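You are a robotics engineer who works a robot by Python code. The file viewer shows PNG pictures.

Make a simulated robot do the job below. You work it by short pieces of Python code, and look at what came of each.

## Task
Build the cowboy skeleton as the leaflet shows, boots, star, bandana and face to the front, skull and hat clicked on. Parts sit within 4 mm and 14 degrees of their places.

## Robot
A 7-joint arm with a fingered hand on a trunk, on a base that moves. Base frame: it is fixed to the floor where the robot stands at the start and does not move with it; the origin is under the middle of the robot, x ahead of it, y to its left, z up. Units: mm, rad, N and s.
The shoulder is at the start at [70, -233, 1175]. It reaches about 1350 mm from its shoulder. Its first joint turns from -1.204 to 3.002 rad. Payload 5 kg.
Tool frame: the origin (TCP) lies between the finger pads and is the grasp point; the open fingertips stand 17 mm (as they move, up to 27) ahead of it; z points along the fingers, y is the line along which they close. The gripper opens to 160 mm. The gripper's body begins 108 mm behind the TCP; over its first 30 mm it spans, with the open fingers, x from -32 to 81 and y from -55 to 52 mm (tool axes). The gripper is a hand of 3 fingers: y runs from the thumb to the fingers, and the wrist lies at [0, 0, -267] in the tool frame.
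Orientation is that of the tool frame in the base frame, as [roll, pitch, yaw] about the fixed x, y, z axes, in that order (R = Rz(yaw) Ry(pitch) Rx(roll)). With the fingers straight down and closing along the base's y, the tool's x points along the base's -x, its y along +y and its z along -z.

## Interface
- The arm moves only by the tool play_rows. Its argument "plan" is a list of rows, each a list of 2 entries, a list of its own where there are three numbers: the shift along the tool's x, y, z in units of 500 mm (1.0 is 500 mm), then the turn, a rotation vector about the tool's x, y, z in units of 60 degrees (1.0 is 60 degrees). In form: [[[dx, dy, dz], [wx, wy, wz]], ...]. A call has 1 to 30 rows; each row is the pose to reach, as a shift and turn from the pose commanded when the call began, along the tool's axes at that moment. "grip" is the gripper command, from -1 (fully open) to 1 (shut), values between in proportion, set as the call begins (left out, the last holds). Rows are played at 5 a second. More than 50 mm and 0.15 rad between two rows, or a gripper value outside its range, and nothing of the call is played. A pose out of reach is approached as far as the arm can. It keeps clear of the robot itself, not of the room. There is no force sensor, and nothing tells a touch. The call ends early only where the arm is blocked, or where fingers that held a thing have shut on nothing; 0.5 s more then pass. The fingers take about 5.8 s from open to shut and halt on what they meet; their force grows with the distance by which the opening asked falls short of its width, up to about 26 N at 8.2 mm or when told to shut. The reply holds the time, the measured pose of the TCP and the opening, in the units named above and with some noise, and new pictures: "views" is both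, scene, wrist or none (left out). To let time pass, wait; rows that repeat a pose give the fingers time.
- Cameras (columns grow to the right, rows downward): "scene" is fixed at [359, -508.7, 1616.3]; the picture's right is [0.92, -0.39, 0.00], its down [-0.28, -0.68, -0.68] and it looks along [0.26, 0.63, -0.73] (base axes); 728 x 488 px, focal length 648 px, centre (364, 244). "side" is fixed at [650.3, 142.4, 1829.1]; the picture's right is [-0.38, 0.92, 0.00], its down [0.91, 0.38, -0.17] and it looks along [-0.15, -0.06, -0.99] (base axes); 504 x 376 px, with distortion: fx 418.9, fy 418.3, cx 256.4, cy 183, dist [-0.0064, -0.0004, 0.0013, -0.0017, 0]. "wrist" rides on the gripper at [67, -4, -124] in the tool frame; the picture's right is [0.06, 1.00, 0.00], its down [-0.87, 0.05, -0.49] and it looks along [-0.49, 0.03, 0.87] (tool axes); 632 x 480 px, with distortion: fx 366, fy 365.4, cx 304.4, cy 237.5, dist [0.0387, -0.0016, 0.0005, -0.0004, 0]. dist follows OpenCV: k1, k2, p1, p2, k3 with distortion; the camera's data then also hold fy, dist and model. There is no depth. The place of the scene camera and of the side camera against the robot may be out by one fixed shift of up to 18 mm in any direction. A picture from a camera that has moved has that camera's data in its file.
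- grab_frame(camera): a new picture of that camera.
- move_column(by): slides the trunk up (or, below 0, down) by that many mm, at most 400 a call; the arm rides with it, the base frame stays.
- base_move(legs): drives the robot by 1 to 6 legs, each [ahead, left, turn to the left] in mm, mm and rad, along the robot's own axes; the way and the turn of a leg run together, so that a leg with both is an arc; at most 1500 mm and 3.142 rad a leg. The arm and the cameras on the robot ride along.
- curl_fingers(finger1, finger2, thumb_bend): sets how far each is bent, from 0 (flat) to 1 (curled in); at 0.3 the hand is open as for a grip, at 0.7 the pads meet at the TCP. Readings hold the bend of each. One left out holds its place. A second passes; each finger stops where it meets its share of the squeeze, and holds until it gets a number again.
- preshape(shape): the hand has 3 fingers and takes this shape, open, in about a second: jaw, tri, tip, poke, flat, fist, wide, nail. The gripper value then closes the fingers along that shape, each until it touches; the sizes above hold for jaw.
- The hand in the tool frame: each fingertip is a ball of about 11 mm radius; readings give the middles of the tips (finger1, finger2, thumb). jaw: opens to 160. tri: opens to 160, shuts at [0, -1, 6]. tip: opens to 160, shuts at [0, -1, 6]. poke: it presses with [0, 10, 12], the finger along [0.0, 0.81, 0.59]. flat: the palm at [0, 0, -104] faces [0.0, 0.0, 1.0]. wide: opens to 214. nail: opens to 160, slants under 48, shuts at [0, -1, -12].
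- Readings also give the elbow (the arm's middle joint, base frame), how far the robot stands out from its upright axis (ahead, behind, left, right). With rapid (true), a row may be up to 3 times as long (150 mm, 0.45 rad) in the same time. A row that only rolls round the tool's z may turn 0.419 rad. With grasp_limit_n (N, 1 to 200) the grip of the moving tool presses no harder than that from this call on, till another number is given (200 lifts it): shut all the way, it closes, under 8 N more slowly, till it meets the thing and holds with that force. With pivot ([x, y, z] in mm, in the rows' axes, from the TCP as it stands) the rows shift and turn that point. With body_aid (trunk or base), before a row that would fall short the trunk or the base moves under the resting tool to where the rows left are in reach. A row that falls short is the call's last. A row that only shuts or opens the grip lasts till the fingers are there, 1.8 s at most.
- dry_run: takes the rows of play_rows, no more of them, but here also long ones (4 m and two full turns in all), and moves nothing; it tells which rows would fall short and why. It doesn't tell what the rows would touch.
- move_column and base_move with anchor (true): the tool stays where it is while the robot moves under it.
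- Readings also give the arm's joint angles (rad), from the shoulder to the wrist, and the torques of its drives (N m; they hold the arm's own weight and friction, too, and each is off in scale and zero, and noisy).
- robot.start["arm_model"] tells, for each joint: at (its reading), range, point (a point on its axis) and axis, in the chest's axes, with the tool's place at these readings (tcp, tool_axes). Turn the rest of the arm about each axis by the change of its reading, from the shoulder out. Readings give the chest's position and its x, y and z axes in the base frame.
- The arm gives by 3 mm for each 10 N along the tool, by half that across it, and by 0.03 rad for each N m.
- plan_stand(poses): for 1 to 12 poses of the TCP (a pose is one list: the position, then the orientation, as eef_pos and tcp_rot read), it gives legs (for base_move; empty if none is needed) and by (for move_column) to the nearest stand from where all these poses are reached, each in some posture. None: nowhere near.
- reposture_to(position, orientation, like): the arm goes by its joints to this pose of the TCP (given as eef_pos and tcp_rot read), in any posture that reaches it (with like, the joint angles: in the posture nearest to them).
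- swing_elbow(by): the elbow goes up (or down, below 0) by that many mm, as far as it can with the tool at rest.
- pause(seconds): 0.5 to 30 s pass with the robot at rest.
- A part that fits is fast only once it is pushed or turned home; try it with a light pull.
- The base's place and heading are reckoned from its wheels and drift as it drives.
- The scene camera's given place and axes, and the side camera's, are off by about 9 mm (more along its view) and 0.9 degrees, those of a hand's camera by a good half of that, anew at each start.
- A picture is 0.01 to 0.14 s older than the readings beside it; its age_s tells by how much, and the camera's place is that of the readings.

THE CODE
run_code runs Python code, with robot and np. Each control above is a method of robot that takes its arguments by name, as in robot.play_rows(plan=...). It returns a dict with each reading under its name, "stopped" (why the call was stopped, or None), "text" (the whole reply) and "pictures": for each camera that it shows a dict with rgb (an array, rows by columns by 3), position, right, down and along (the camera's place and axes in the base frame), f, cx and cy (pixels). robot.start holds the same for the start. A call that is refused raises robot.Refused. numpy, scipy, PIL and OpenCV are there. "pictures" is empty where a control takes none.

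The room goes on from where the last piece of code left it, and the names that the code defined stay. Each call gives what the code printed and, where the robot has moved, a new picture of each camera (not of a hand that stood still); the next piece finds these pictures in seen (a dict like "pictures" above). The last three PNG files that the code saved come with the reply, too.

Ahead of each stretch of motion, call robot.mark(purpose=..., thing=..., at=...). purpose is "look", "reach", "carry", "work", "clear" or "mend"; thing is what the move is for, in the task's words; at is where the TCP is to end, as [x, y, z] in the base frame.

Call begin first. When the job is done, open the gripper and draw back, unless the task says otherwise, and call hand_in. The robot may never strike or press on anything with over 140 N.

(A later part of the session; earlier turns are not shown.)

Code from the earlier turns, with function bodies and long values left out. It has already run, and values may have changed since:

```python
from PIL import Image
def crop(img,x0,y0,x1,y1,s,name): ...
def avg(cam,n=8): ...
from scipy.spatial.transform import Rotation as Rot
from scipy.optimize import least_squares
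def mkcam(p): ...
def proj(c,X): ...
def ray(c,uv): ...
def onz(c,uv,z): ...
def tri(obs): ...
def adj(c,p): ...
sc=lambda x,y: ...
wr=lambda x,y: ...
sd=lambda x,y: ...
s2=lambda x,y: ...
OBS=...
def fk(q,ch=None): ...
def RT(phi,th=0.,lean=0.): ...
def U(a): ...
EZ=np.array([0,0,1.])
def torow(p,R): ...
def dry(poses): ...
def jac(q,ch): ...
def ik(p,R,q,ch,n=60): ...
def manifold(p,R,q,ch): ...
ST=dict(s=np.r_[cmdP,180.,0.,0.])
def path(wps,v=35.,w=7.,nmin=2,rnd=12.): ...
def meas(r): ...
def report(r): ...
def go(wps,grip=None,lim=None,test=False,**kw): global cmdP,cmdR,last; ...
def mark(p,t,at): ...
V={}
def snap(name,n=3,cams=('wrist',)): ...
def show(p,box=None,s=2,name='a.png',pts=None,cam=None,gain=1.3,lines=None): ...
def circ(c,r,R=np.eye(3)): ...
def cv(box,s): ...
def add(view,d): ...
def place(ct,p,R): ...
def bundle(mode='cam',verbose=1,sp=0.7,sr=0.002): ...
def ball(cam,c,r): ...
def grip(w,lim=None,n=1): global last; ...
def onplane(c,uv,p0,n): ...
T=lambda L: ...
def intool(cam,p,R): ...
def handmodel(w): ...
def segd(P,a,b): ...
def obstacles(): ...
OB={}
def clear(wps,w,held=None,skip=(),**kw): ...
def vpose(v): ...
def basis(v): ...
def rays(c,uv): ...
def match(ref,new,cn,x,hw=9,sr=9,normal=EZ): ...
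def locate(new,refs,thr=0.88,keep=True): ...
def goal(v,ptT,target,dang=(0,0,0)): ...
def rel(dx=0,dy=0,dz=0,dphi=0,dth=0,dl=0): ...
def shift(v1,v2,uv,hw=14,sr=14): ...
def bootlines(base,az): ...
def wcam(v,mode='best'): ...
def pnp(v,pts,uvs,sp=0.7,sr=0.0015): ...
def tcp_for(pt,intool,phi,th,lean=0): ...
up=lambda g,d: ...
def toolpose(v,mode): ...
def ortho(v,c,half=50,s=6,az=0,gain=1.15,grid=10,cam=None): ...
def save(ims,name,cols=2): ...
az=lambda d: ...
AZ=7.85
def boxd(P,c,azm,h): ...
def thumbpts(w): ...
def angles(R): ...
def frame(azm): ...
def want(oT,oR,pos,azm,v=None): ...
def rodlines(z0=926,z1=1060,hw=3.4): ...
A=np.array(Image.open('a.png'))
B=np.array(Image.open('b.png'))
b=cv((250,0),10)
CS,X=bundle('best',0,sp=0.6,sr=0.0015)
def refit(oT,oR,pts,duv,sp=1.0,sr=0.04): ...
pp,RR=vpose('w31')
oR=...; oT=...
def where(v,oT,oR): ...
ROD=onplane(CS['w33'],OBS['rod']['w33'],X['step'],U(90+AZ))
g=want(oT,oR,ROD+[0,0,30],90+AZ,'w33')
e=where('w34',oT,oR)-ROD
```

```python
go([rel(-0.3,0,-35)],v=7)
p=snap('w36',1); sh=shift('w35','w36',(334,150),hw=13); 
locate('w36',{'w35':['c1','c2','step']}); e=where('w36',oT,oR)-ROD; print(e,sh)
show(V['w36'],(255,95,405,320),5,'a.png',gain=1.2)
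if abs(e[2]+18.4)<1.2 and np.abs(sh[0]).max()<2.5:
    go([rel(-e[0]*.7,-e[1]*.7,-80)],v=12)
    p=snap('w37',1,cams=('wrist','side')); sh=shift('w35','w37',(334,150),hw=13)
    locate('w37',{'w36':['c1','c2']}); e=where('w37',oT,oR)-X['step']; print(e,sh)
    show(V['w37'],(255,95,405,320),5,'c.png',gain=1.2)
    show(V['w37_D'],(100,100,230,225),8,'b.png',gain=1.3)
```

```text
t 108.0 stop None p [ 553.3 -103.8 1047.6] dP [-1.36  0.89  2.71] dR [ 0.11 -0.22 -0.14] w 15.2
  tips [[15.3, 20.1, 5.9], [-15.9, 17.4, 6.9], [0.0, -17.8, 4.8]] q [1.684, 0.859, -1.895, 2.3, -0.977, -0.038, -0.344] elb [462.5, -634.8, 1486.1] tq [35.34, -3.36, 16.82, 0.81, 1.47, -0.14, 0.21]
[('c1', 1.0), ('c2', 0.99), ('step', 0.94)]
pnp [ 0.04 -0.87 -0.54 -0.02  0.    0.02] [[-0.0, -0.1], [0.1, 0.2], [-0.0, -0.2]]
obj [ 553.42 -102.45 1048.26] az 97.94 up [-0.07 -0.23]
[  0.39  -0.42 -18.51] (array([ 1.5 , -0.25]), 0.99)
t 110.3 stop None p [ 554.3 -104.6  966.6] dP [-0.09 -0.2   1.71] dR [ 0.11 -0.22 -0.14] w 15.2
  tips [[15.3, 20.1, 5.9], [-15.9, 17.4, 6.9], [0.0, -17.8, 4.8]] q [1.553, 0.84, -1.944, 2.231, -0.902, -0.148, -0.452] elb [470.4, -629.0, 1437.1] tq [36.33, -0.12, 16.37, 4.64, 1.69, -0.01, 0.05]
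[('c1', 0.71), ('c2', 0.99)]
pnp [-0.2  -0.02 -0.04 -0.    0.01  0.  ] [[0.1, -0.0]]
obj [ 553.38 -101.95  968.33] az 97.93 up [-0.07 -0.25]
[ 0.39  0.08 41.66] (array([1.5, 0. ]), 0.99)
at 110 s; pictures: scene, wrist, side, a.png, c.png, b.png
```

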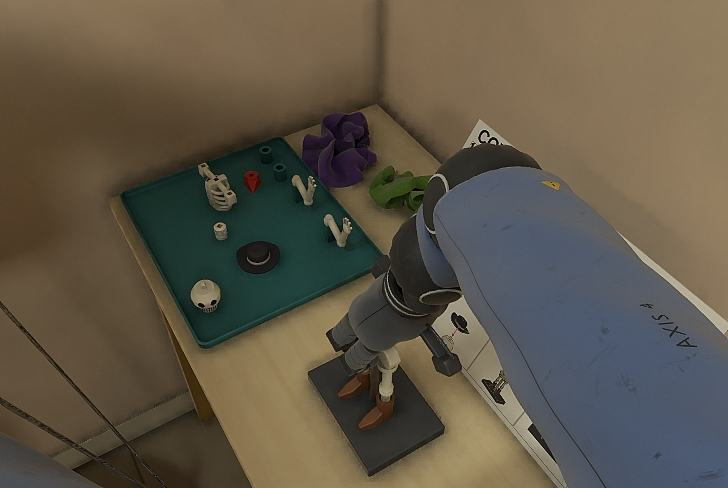

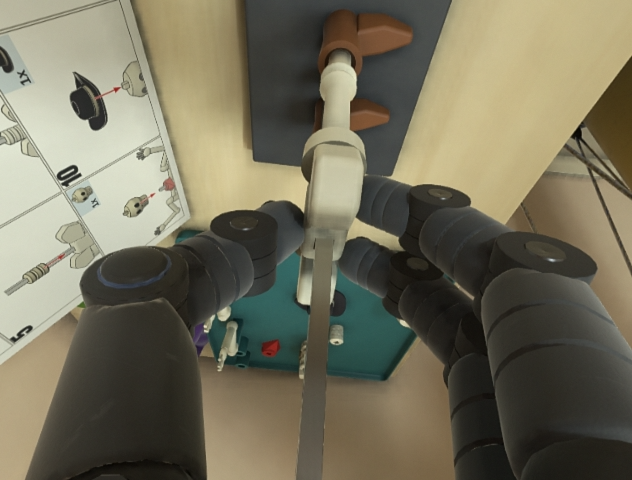

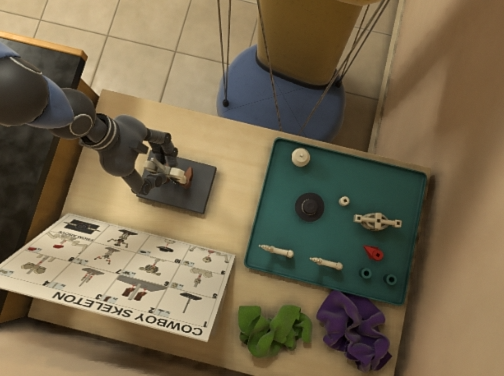

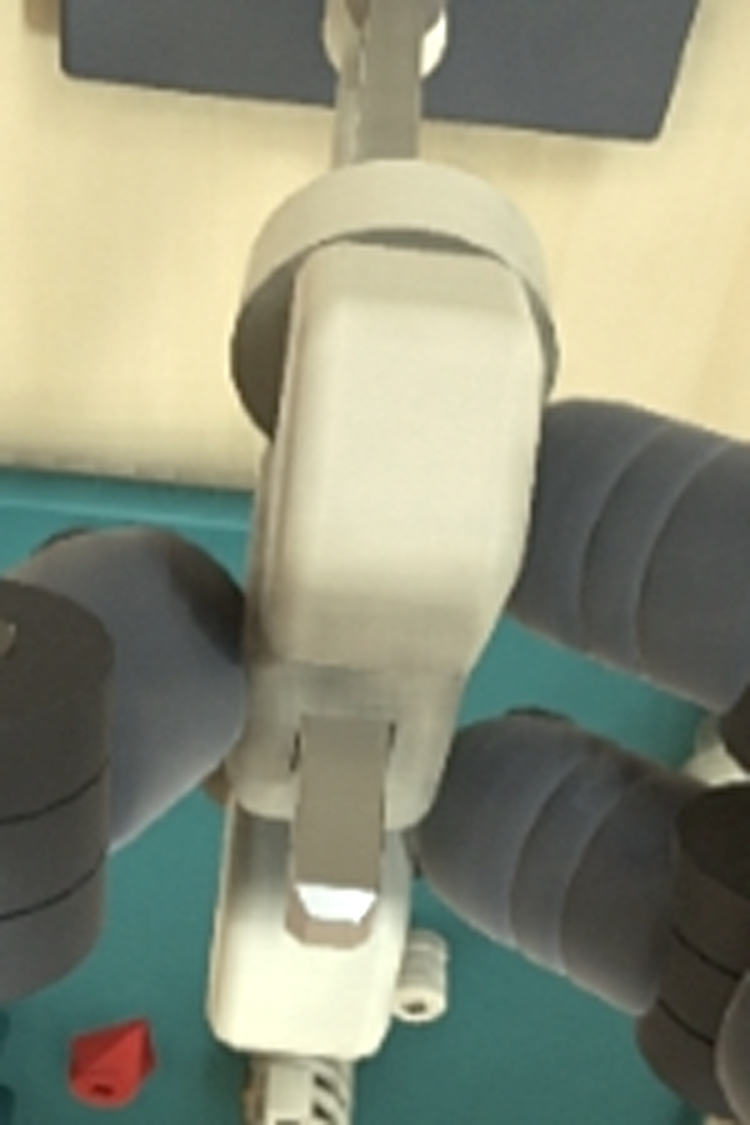

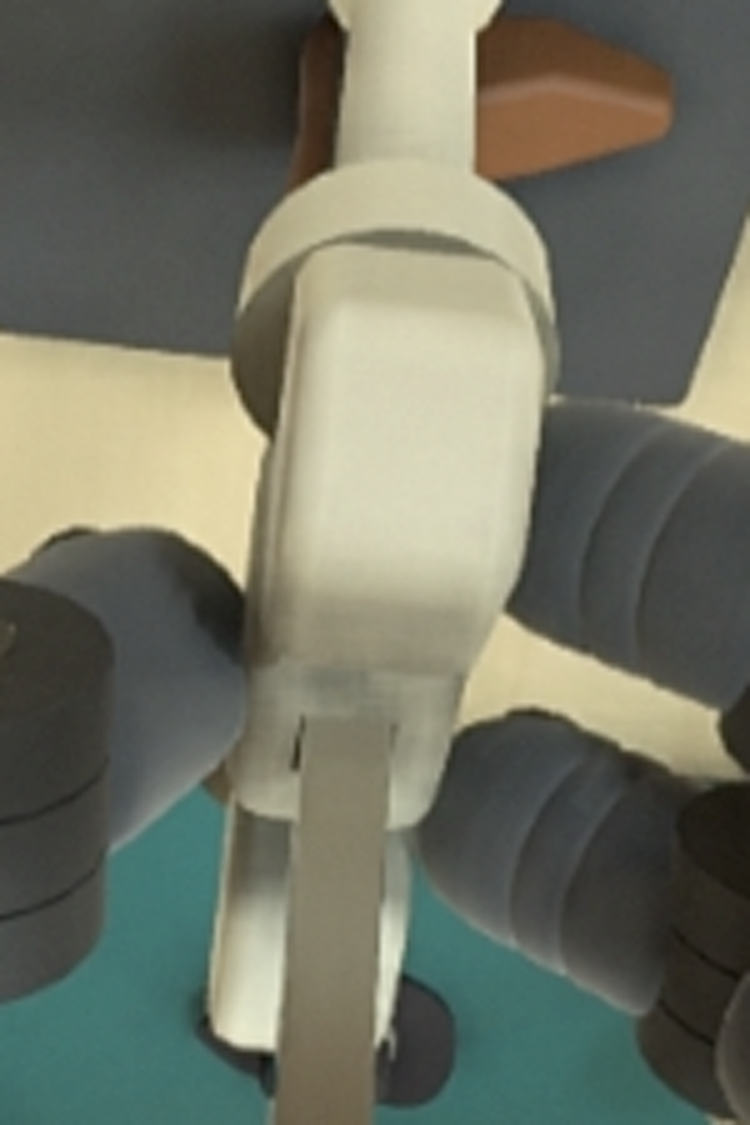

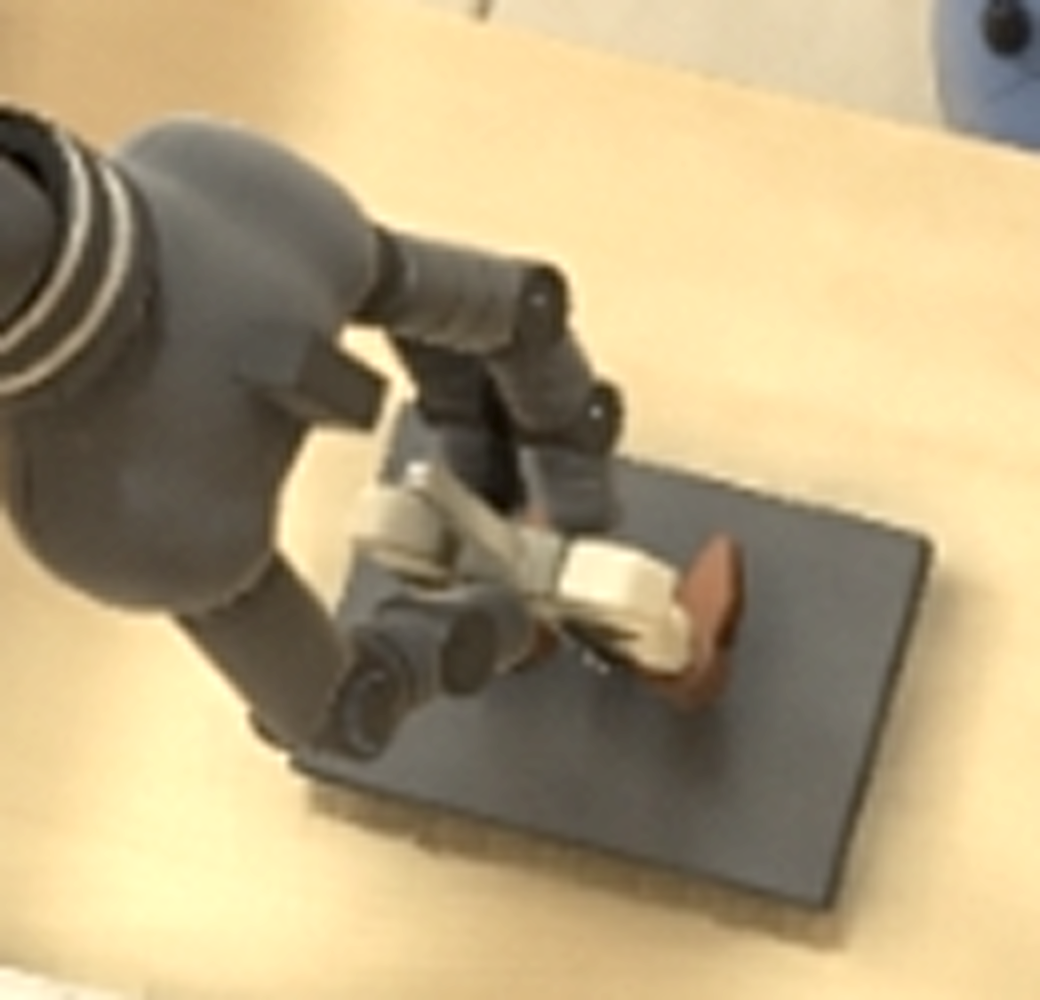

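```python
add('w36',dict(rod=cv((255,95),5)(329,931)))
go([rel(-0.3,0,-15.5)],v=4)
p=snap('w38',1,cams=('wrist','side')); sh=shift('w37','w38',(334,150),hw=13)
locate('w38',{'w37':['c2','band','spine']}); e=where('w38',oT,oR)-X['step']; print(e,sh)
show(V['w38'],(255,45,405,320),5,'c.png',gain=1.2)
```

```text
t 112.2 stop None p [ 553.4 -103.4  954.1] dP [-0.69  1.    4.71] dR [ 0.08 -0.39 -0.14] w 15.8
  tips [[14.9, 19.1, 5.6], [-15.2, 18.3, 5.7], [0.0, -17.8, 4.8]] q [1.531, 0.84, -1.948, 2.218, -0.89, -0.164, -0.471] elb [470.3, -627.9, 1427.3] tq [34.24, 1.04, 15.0, 3.72, 0.98, -0.14, 0.03]
[('c2', 1.0), ('band', 0.99), ('spine', 0.99)]
pnp [-0.18 -0.25  0.19  0.07  0.03 -0.01] [[0.1, -0.2], [-0.0, 0.2], [-0.1, 0.2]]
obj [ 553.03 -101.85  954.42] az 97.91 up [-0.21 -0.29]
[ 0.04  0.19 27.75] (array([-0.5,  0.5]), 0.99)
at 112 s; pictures: scene, wrist, side, c.png
```

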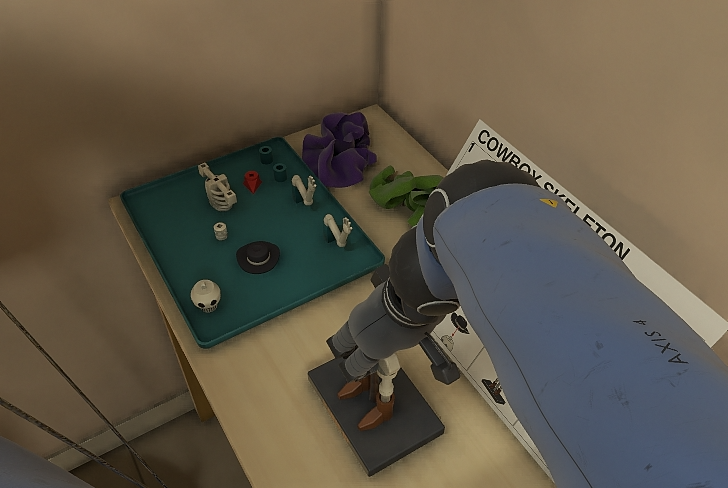

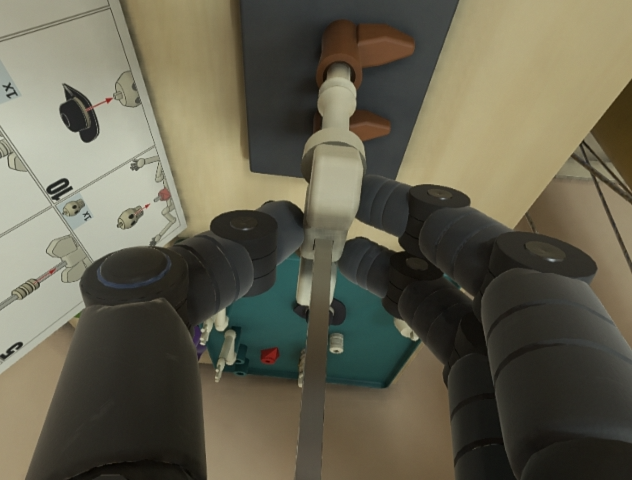

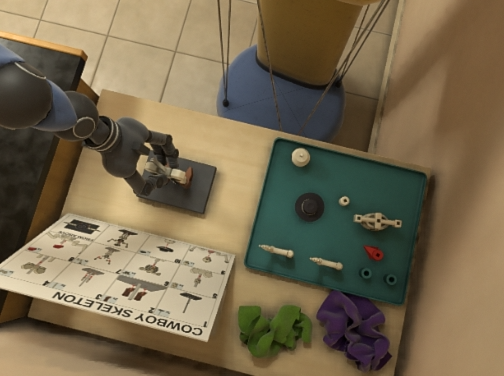

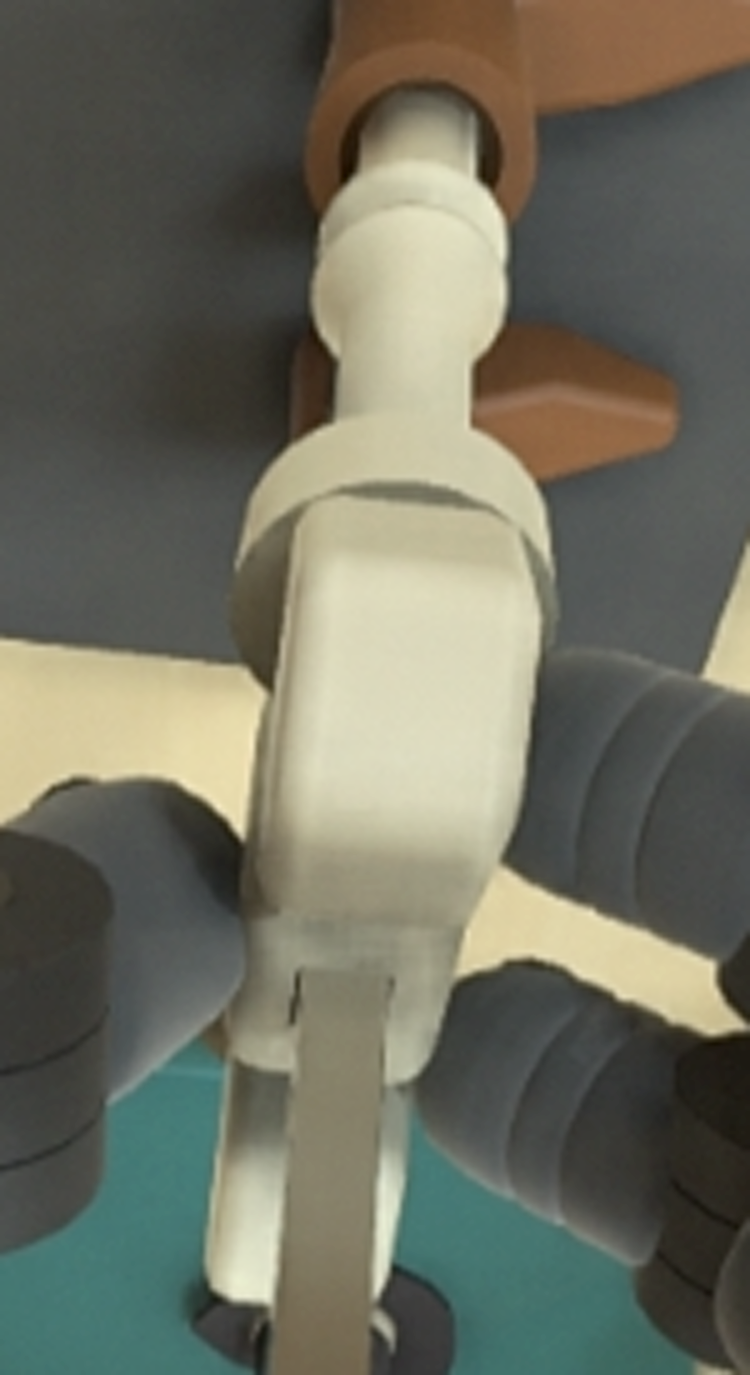

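```python
mark('clear','pelvis',rel(8,-60,40))
grip(36)
p=snap('w39',1)
CS,X=bundle('best',0,sp=0.6,sr=0.0015); print(X['rod'],X['step'],X['spine'])
S0_=X['step'].copy(); LAT=U(90+AZ)
OB['pelvis']=(S0_+[0,0,26]-32*LAT,S0_+[0,0,26]+32*LAT,11)
sT=np.array([0,4.8,5.8])
g=tcp_for(X['spine']-[0,0,11],sT,225,0); h=tcp_for(ROD+[0,0,40],sT,282.35,0)
wps=[rel(2,-14,32),[555,-190,1000,279,16,1],[442,-155,985,270,10],[425,50,950,245,4],up(g,80),up(g,42)]
clear(wps,36,v=30,rnd=12)
r=go(wps+[g,up(g,70),[500,30,1115,275,0],h,up(h,-135)],test=True,v=30)
if 'every row' in r['text']:
    mark('reach','spine',g)
    go(wps,v=32,rnd=12)
    p=snap('w40',1,cams=('wrist','scene','side'))
    show(p,None,2.5,cam=wcam('w40'),lines=[circ(X[n],3) for n in ('band','ribm','ribc','ribp','spine','hat')],gain=1.2)
    show(V['w40_S'],(310,270,440,450),7,'b.png',gain=1.4)
```

```text
t 113.4 stop None p [ 551.7 -102.9  951.9] dP [-2.39  1.5   2.51] dR [ 0.08 -0.39 -0.14] w 35.1
  tips [[15.4, 28.0, 6.8], [-14.8, 28.2, 6.1], [0.4, -31.0, 5.7]] q [1.529, 0.838, -1.948, 2.218, -0.888, -0.168, -0.471] elb [470.6, -627.2, 1422.7] tq [35.49, -0.25, 16.66, 4.36, 1.39, 0.17, 0.29]
  bend [0.61, 0.61, 0.61]
best cost 56.8916670285505
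[ 553.04 -100.77 1065.65] [ 552.99 -101.9   926.91] [439.26 292.96 831.08]
{'rod': (np.float64(9.9), 0.0, [-24.0, -3.0, -114.0]), 'post': (np.float64(24.8), 0.0, [15.0, 29.0, 6.0]), 'legL': (np.float64(19.5), 0.0, [-15.0, 29.0, 6.0]), 'legR': (np.float64(13.8), 0.0, [15.0, 29.0, 6.0]), 'pelvis': (np.float64(5.7), 0.05, [15.0, 29.0, 6.0])}
51 rows
every row is in reach
fingertips at the last pose, as now bent (base frame): [[532.0, -122.0, 972.0], [526.0, -92.0, 972.0], [586.0, -95.0, 973.0]]
t 119.6 stop None p [441.6 290.8 867.5] dP [-0.75  0.94  1.22] dR [ 0.02  0.02 -0.05] w 35.7
  tips [[15.2, 28.8, 6.0], [-14.8, 28.2, 6.1], [0.4, -31.0, 5.7]] q [1.461, -0.232, -1.981, 1.766, -1.215, -0.182, 1.204] elb [605.4, -71.3, 1382.2] tq [38.51, -3.08, 17.89, 2.62, 0.02, 0.01, 0.25]
at 120 s; pictures: scene, wrist, side, a.png, b.png
```

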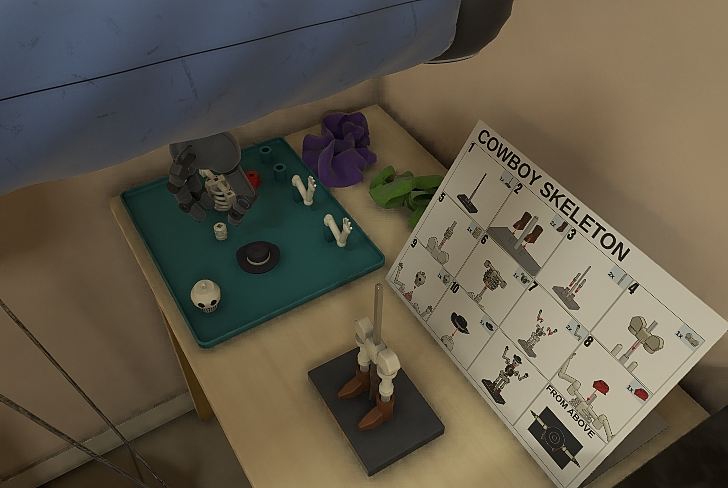

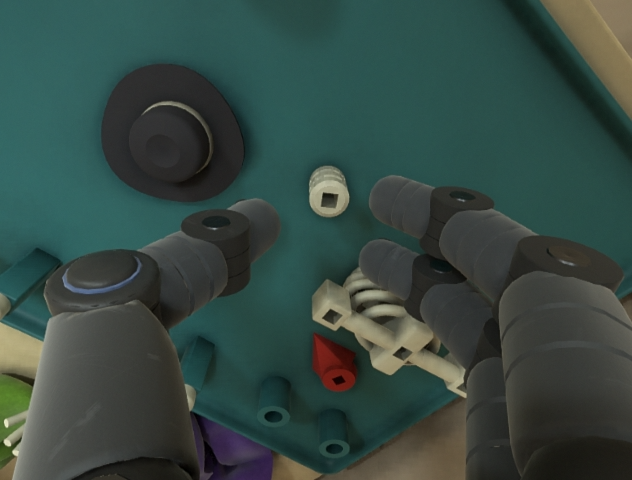

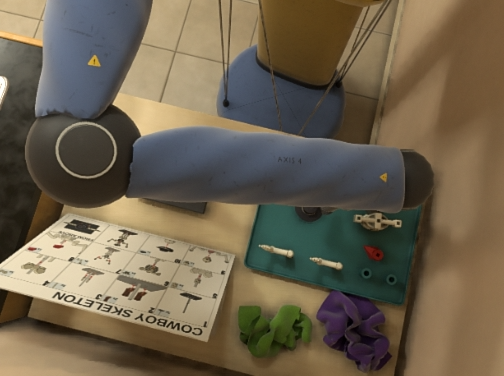

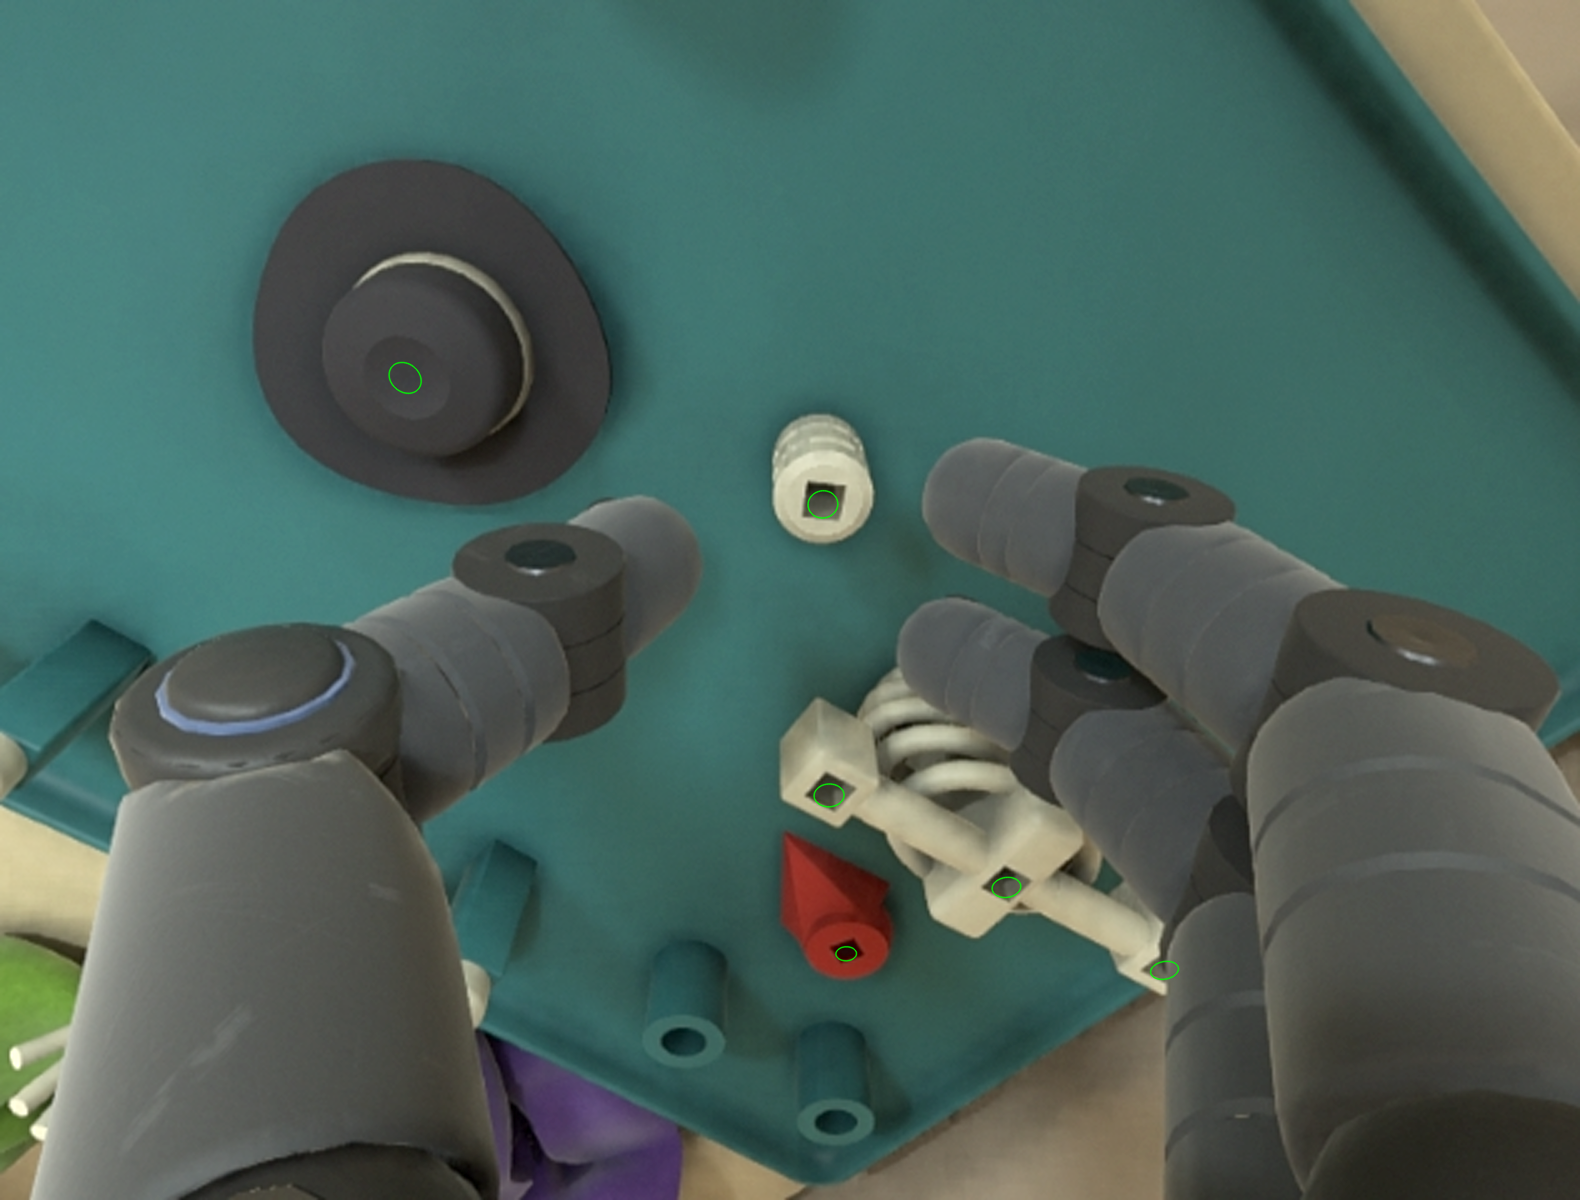

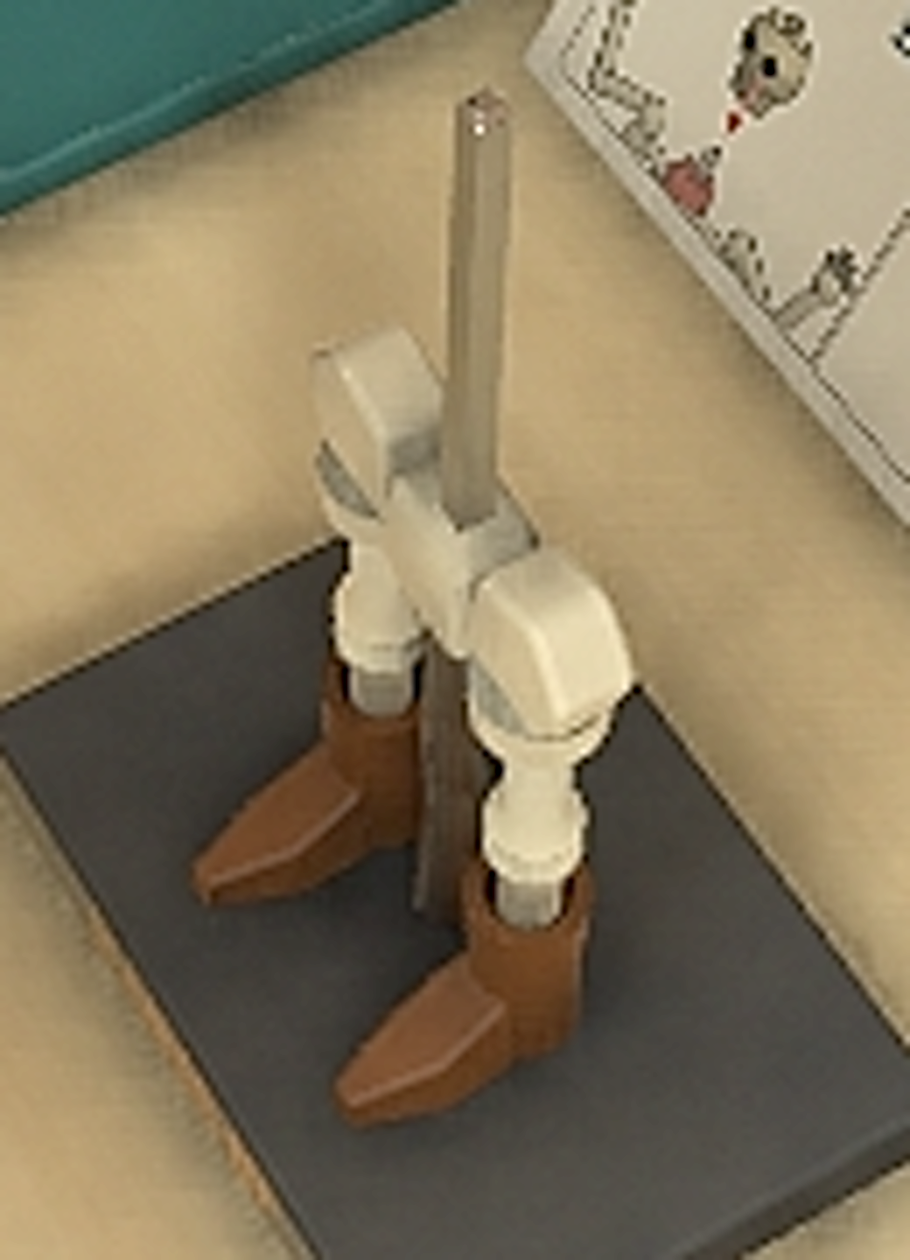

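```python
a=cv((0,0),2.5)
add('w40',dict(spine=a(824,501),ribm=a(829,793),ribc=a(1008,885),band=a(847,951),bandtip=a(786,831),hat=a(407,377)))
OBS['rod']['S']=cv((310,270),7)(485,101)
CS,X=bundle('best',0,sp=0.6,sr=0.0015); print(X['spine'],X['rod'],X['step'],vpose('w40')[0]-ST['s'][:3])
g=goal('w40',sT,X['spine']-[0,0,9.5],(-4.5,0,0))
go([up(g,15),g],grip=30,v=11,rnd=4)
p=snap('w41',1)
locate('w41',{'w40':['spine','ribm','ribc','band']})
pp,RR=vpose('w41'); e=RR.T@(X['spine']-9.5*EZ-pp); print(e)
if np.linalg.norm(e-sT)<1.8:
    grip(0,7)
    p=snap('w42',1); locate('w42',{'w41':['ribm','ribc','band','hat']},keep=False)
    show(V['w41'],(270,170,390,290),7,'a.png',gain=1.1);show(V['w42'],(270,170,390,290),7,'b.png',gain=1.1)
    save([np.array(Image.open(n)) for n in ('a.png','b.png')],'a.png')
    save([ortho(v,X['spine'],20,16,40.5,gain=1.1,grid=5) for v in ('w41','w42')],'b.png',2)
```

```text
best cost 58.35423853953318
[439.22 292.88 831.11] [ 553.29 -101.03 1066.22] [ 552.99 -101.89  926.93] [0.38 0.22 1.49]
t 121.3 stop None p [441.2 288.3 827.8] dP [-0.75 -0.7   1.88] dR [-0.18  0.07 -0.07] w 29.2
  tips [[15.5, 24.7, 7.1], [-14.4, 25.8, 7.0], [-1.3, -27.7, 5.2]] q [1.401, -0.234, -2.016, 1.717, -1.196, -0.222, 1.243] elb [596.0, -69.3, 1351.3] tq [38.77, -4.67, 17.25, 2.71, 0.25, -0.14, 0.07]
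[('spine', 0.97), ('ribm', 0.98), ('ribc', 0.96), ('band', 0.98)]
pnp [-0.12  0.18 -0.11  0.02  0.   -0.01] [[0.2, 0.0], [-0.1, -0.2], [-0.0, 0.1], [0.1, 0.1]]
[-0.61  4.75  5.76]
t 122.8 stop None p [441.4 288.2 827.9] dP [-0.55 -0.8   1.98] dR [-0.18  0.07 -0.07] w 10.1
  tips [[15.1, 12.2, 5.0], [-15.0, 14.9, 6.0], [0.4, -16.3, 4.5]] q [1.403, -0.234, -2.016, 1.717, -1.196, -0.222, 1.243] elb [596.0, -69.3, 1351.3] tq [38.21, -6.79, 16.66, 3.32, 0.15, 0.0, 0.19]
  bend [0.7, 0.68, 0.67]
[('ribm', 1.0), ('ribc', 0.85), ('band', 1.0), ('hat', 0.83)]
pnp [-0.12 -0.11 -0.16  0.01 -0.    0.  ] [[0.0, -0.1], [0.0, 0.0]]
at 123 s; pictures: scene, wrist, side, a.png, b.png
```

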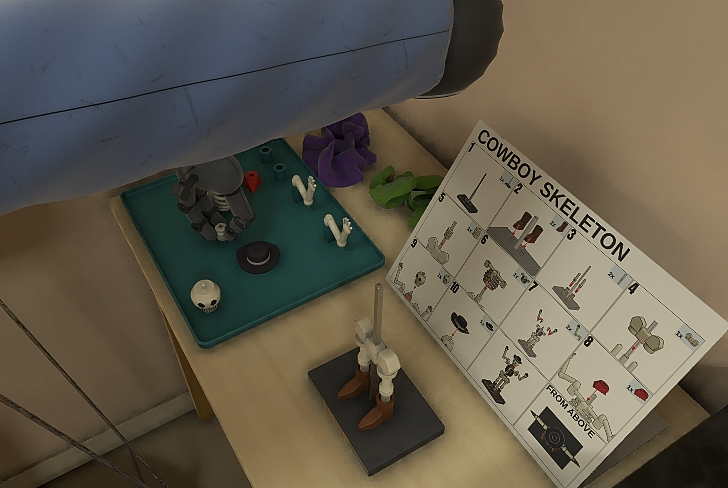

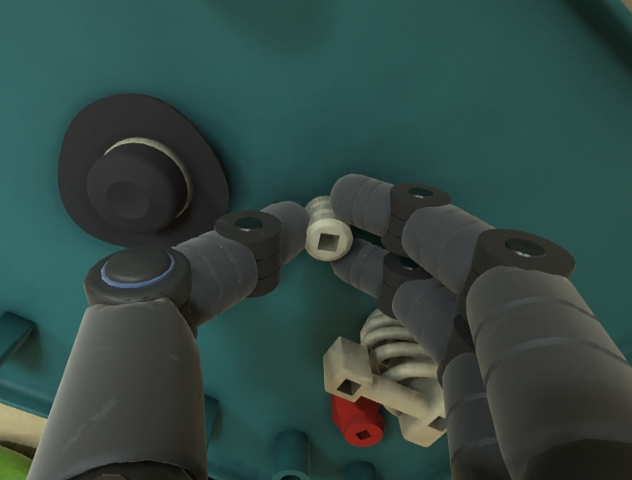

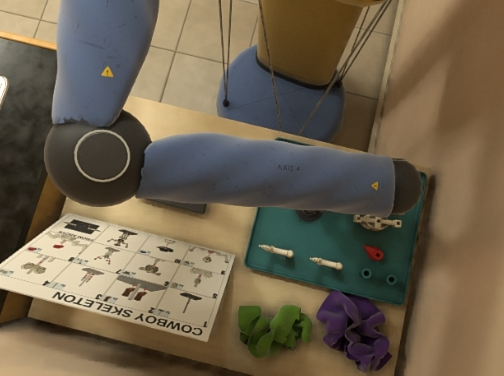

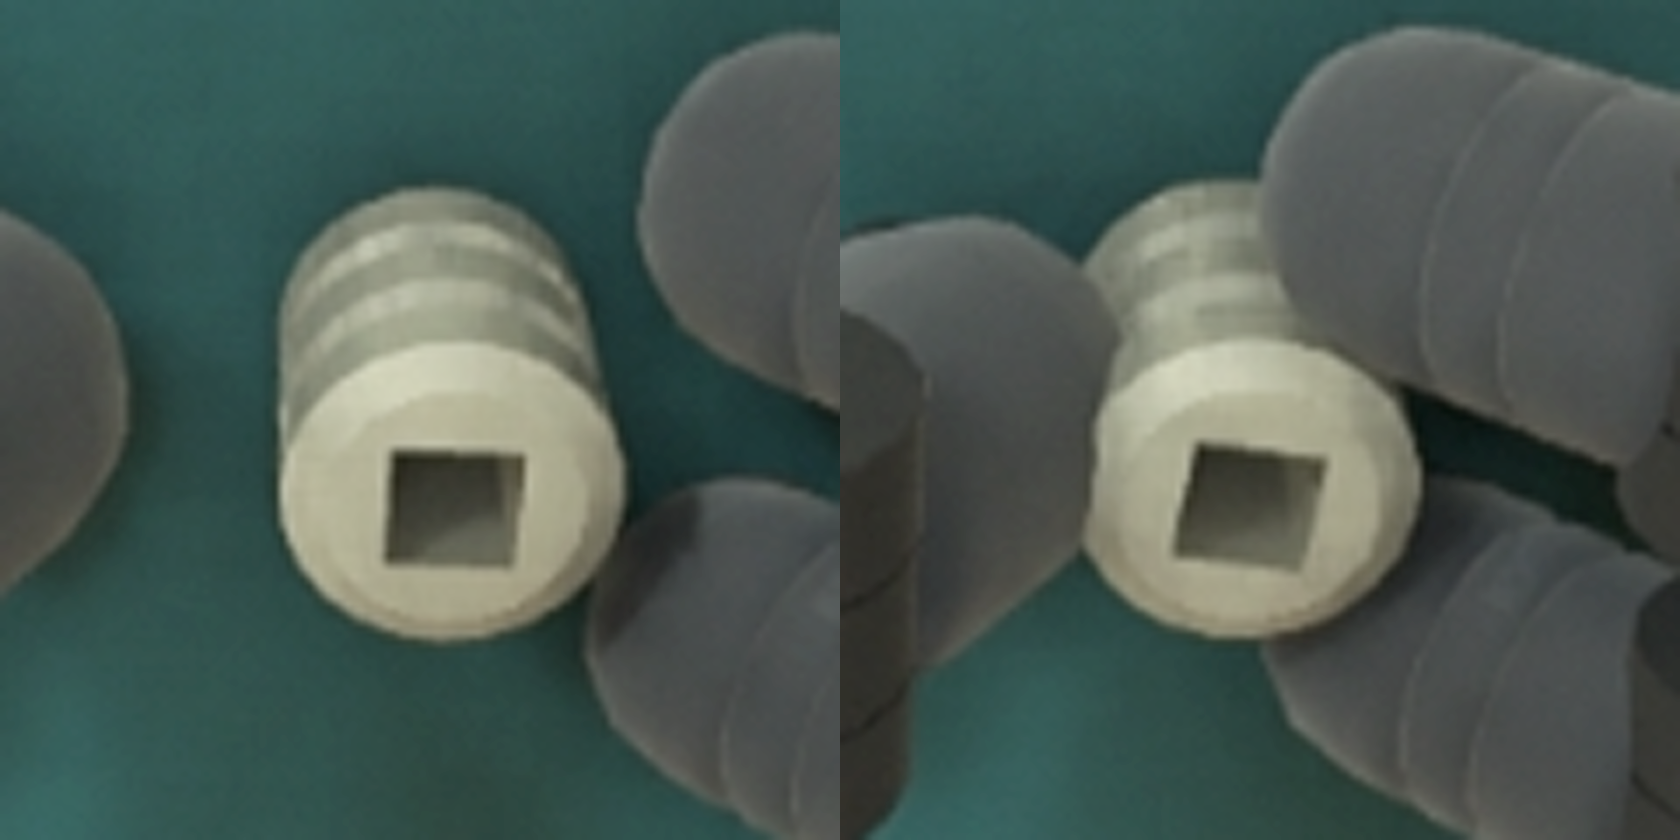

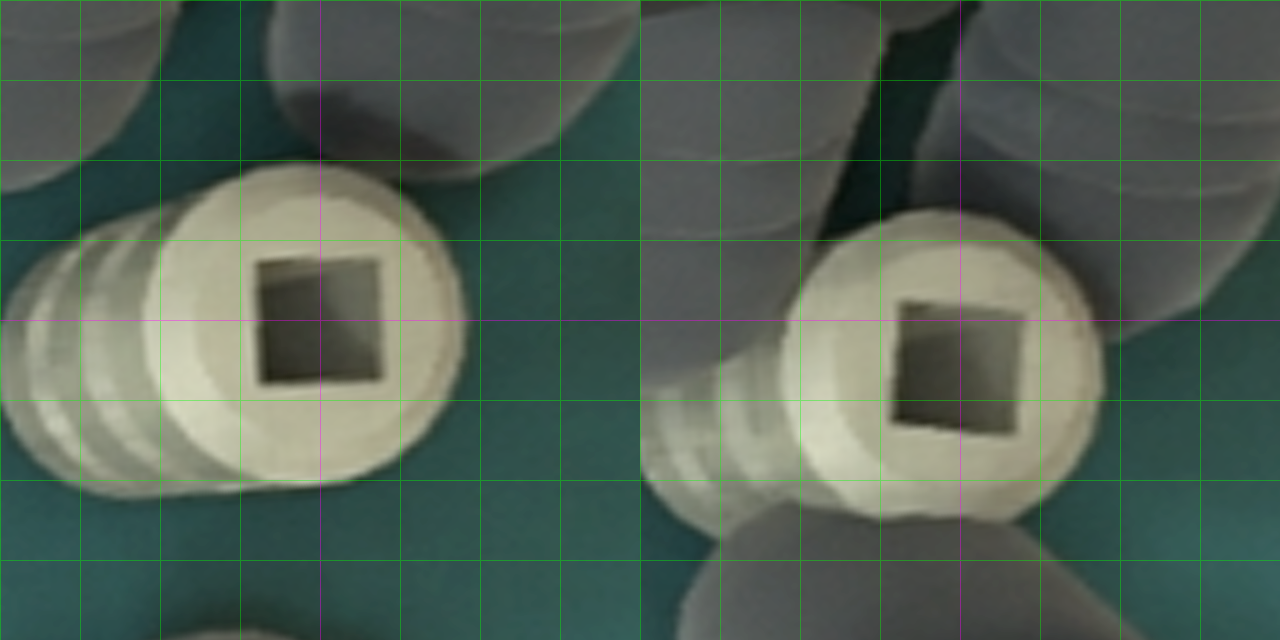

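```python
pp,RR=vpose('w42'); oT=RR.T@(X['spine']-3.0*U(130.5)-0.2*U(40.5)-pp); oR=RR.T@frame(34.5)
ROD=np.r_[X['step'][:2],1066.8]
ST0=ST['s'].copy()
def angles(R,near=None):
    a0=np.array(ST['s'][3:] if near is None else near,float)
    s=least_squares(lambda a:Rot.from_matrix(RT(*a).T@R).as_rotvec(),a0,x_scale=10.); a=s.x; a[0]=a0[0]+(a[0]-a0[0]+180)%360-180; assert s.cost<1e-9; return a
h=want(oT,oR,ROD+[0,0,27.5+14]+12*LAT,90+AZ); print(h)
wps=[rel(0,0,75),np.r_[530,0,1112,h[3:]-[6,0,0]],h]
clear(wps,10,v=30,rnd=15)
mark('carry','spine',X['step']+[0,0,52])
go(wps,v=30,rnd=15)
p=snap('w43',2,cams=('wrist','scene','side'))
locate('w43',{'w33':['c1','c2','step','rod'],'w26':['c3','c4']},keep=False)
def sq(oT,oR,hw=3.85,z=0): return [oT+oR@np.array([x*hw,y*hw,z]) for x,y in ((1,1),(1,-1),(-1,-1),(-1,1),(1,1))]
pp,RR=vpose('w43'); W=lambda L:[pp+RR@np.array(t) for t in L]
show(p,(260,90,400,290),7,cam=CS['w43'],lines=[sq(ROD,frame(AZ),1.8),W(sq(oT,oR)),W(circ(oT-oR[:,2]*24,10,oR))],gain=1.2)
show(V['w43_D'],(100,100,230,225),8,'b.png',gain=1.3)
```

```text
[ 553.2   -89.75 1102.97  283.78   -0.17    0.09]
{'rod': (np.float64(18.1), 0.99, [15.0, 16.0, 6.0])}
t 128.1 stop None p [ 552.6  -89.8 1104.5] dP [-0.6  -0.05  1.53] dR [-0.19  0.01 -0.38] w 9.3
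  tips [[14.5, 11.8, 6.9], [-15.0, 14.9, 6.0], [0.4, -16.3, 4.5]] q [1.946, 0.511, -2.007, 2.292, -1.185, 0.084, -0.08] elb [546.3, -480.3, 1626.9] tq [38.61, -4.16, 15.49, -1.71, 0.11, -0.07, 0.23]
Traceback (most recent call last):
  File "code57", line 14, in <module>
    locate('w43',{'w33':['c1','c2','step','rod'],'w26':['c3','c4']},keep=False)
    ~~~~~~^^^^^^^^^^^^^^^^^^^^^^^^^^^^^^^^^^^^^^^^^^^^^^^^^^^^^^^^^^^^^^^^^^^^^
  File "code21", line 26, in locate
    uv,s=match(ref,new,cn,X[n]); info.append((n,round(float(s),2)))
         ~~~~~^^^^^^^^^^^^^^^^^
  File "code21", line 7, in match
    cr=CS[ref]; uv=proj(cn,x)[0]; H,W=V[new]['rgb'].shape[:2]
       ~~^^^^^
KeyError: 'w26'
at 128 s; pictures: scene, wrist, side
```

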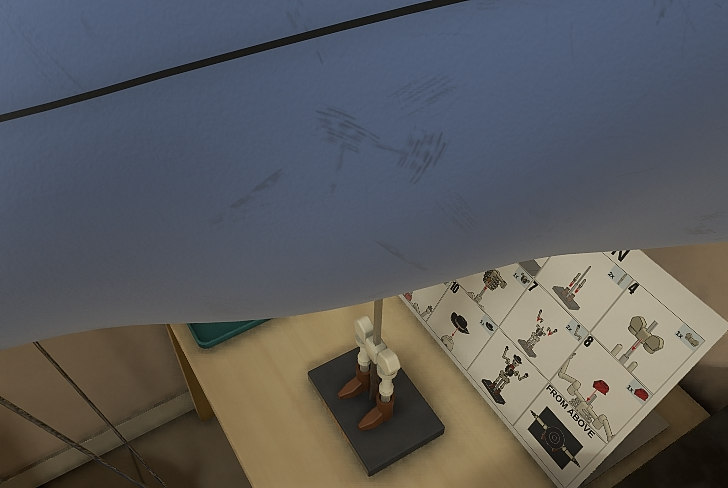

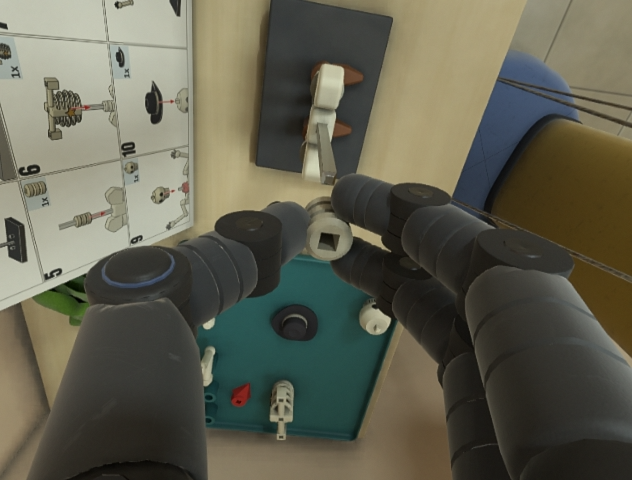

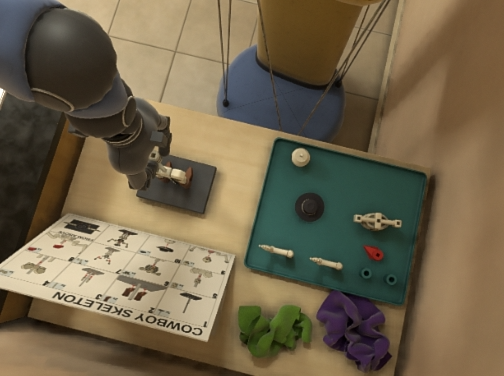

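```python
locate('w43',{'w33':['c2','ribp'],'w5':['c4'],'w40':['band','ribm']},keep=False)
def sq(oT,oR,hw=3.85,z=0): return [oT+oR@np.array([x*hw,y*hw,z]) for x,y in ((1,1),(1,-1),(-1,-1),(-1,1),(1,1))]
pp,RR=vpose('w43'); W=lambda L:[pp+RR@np.array(t) for t in L]
show(p,(280,140,380,270),11,cam=CS['w43'],lines=[sq(ROD,frame(AZ),1.8),W(sq(oT,oR)),W(circ(oT-oR[:,2]*24,10,oR))],gain=1.2)
print(shift('w42','w43',(329,242),hw=14))
```

```text
[('c2', 0.97), ('ribp', 0.89), ('c4', 0.94), ('band', 0.84), ('ribm', 0.58)]
pnp [-0.06 -0.72 -0.18 -0.08 -0.    0.03] [[0.3, 0.2], [-0.1, -0.1], [-0.1, -0.3]]
(array([ 0.25, -0.75]), 0.94)
at 128 s; pictures: a.png
```

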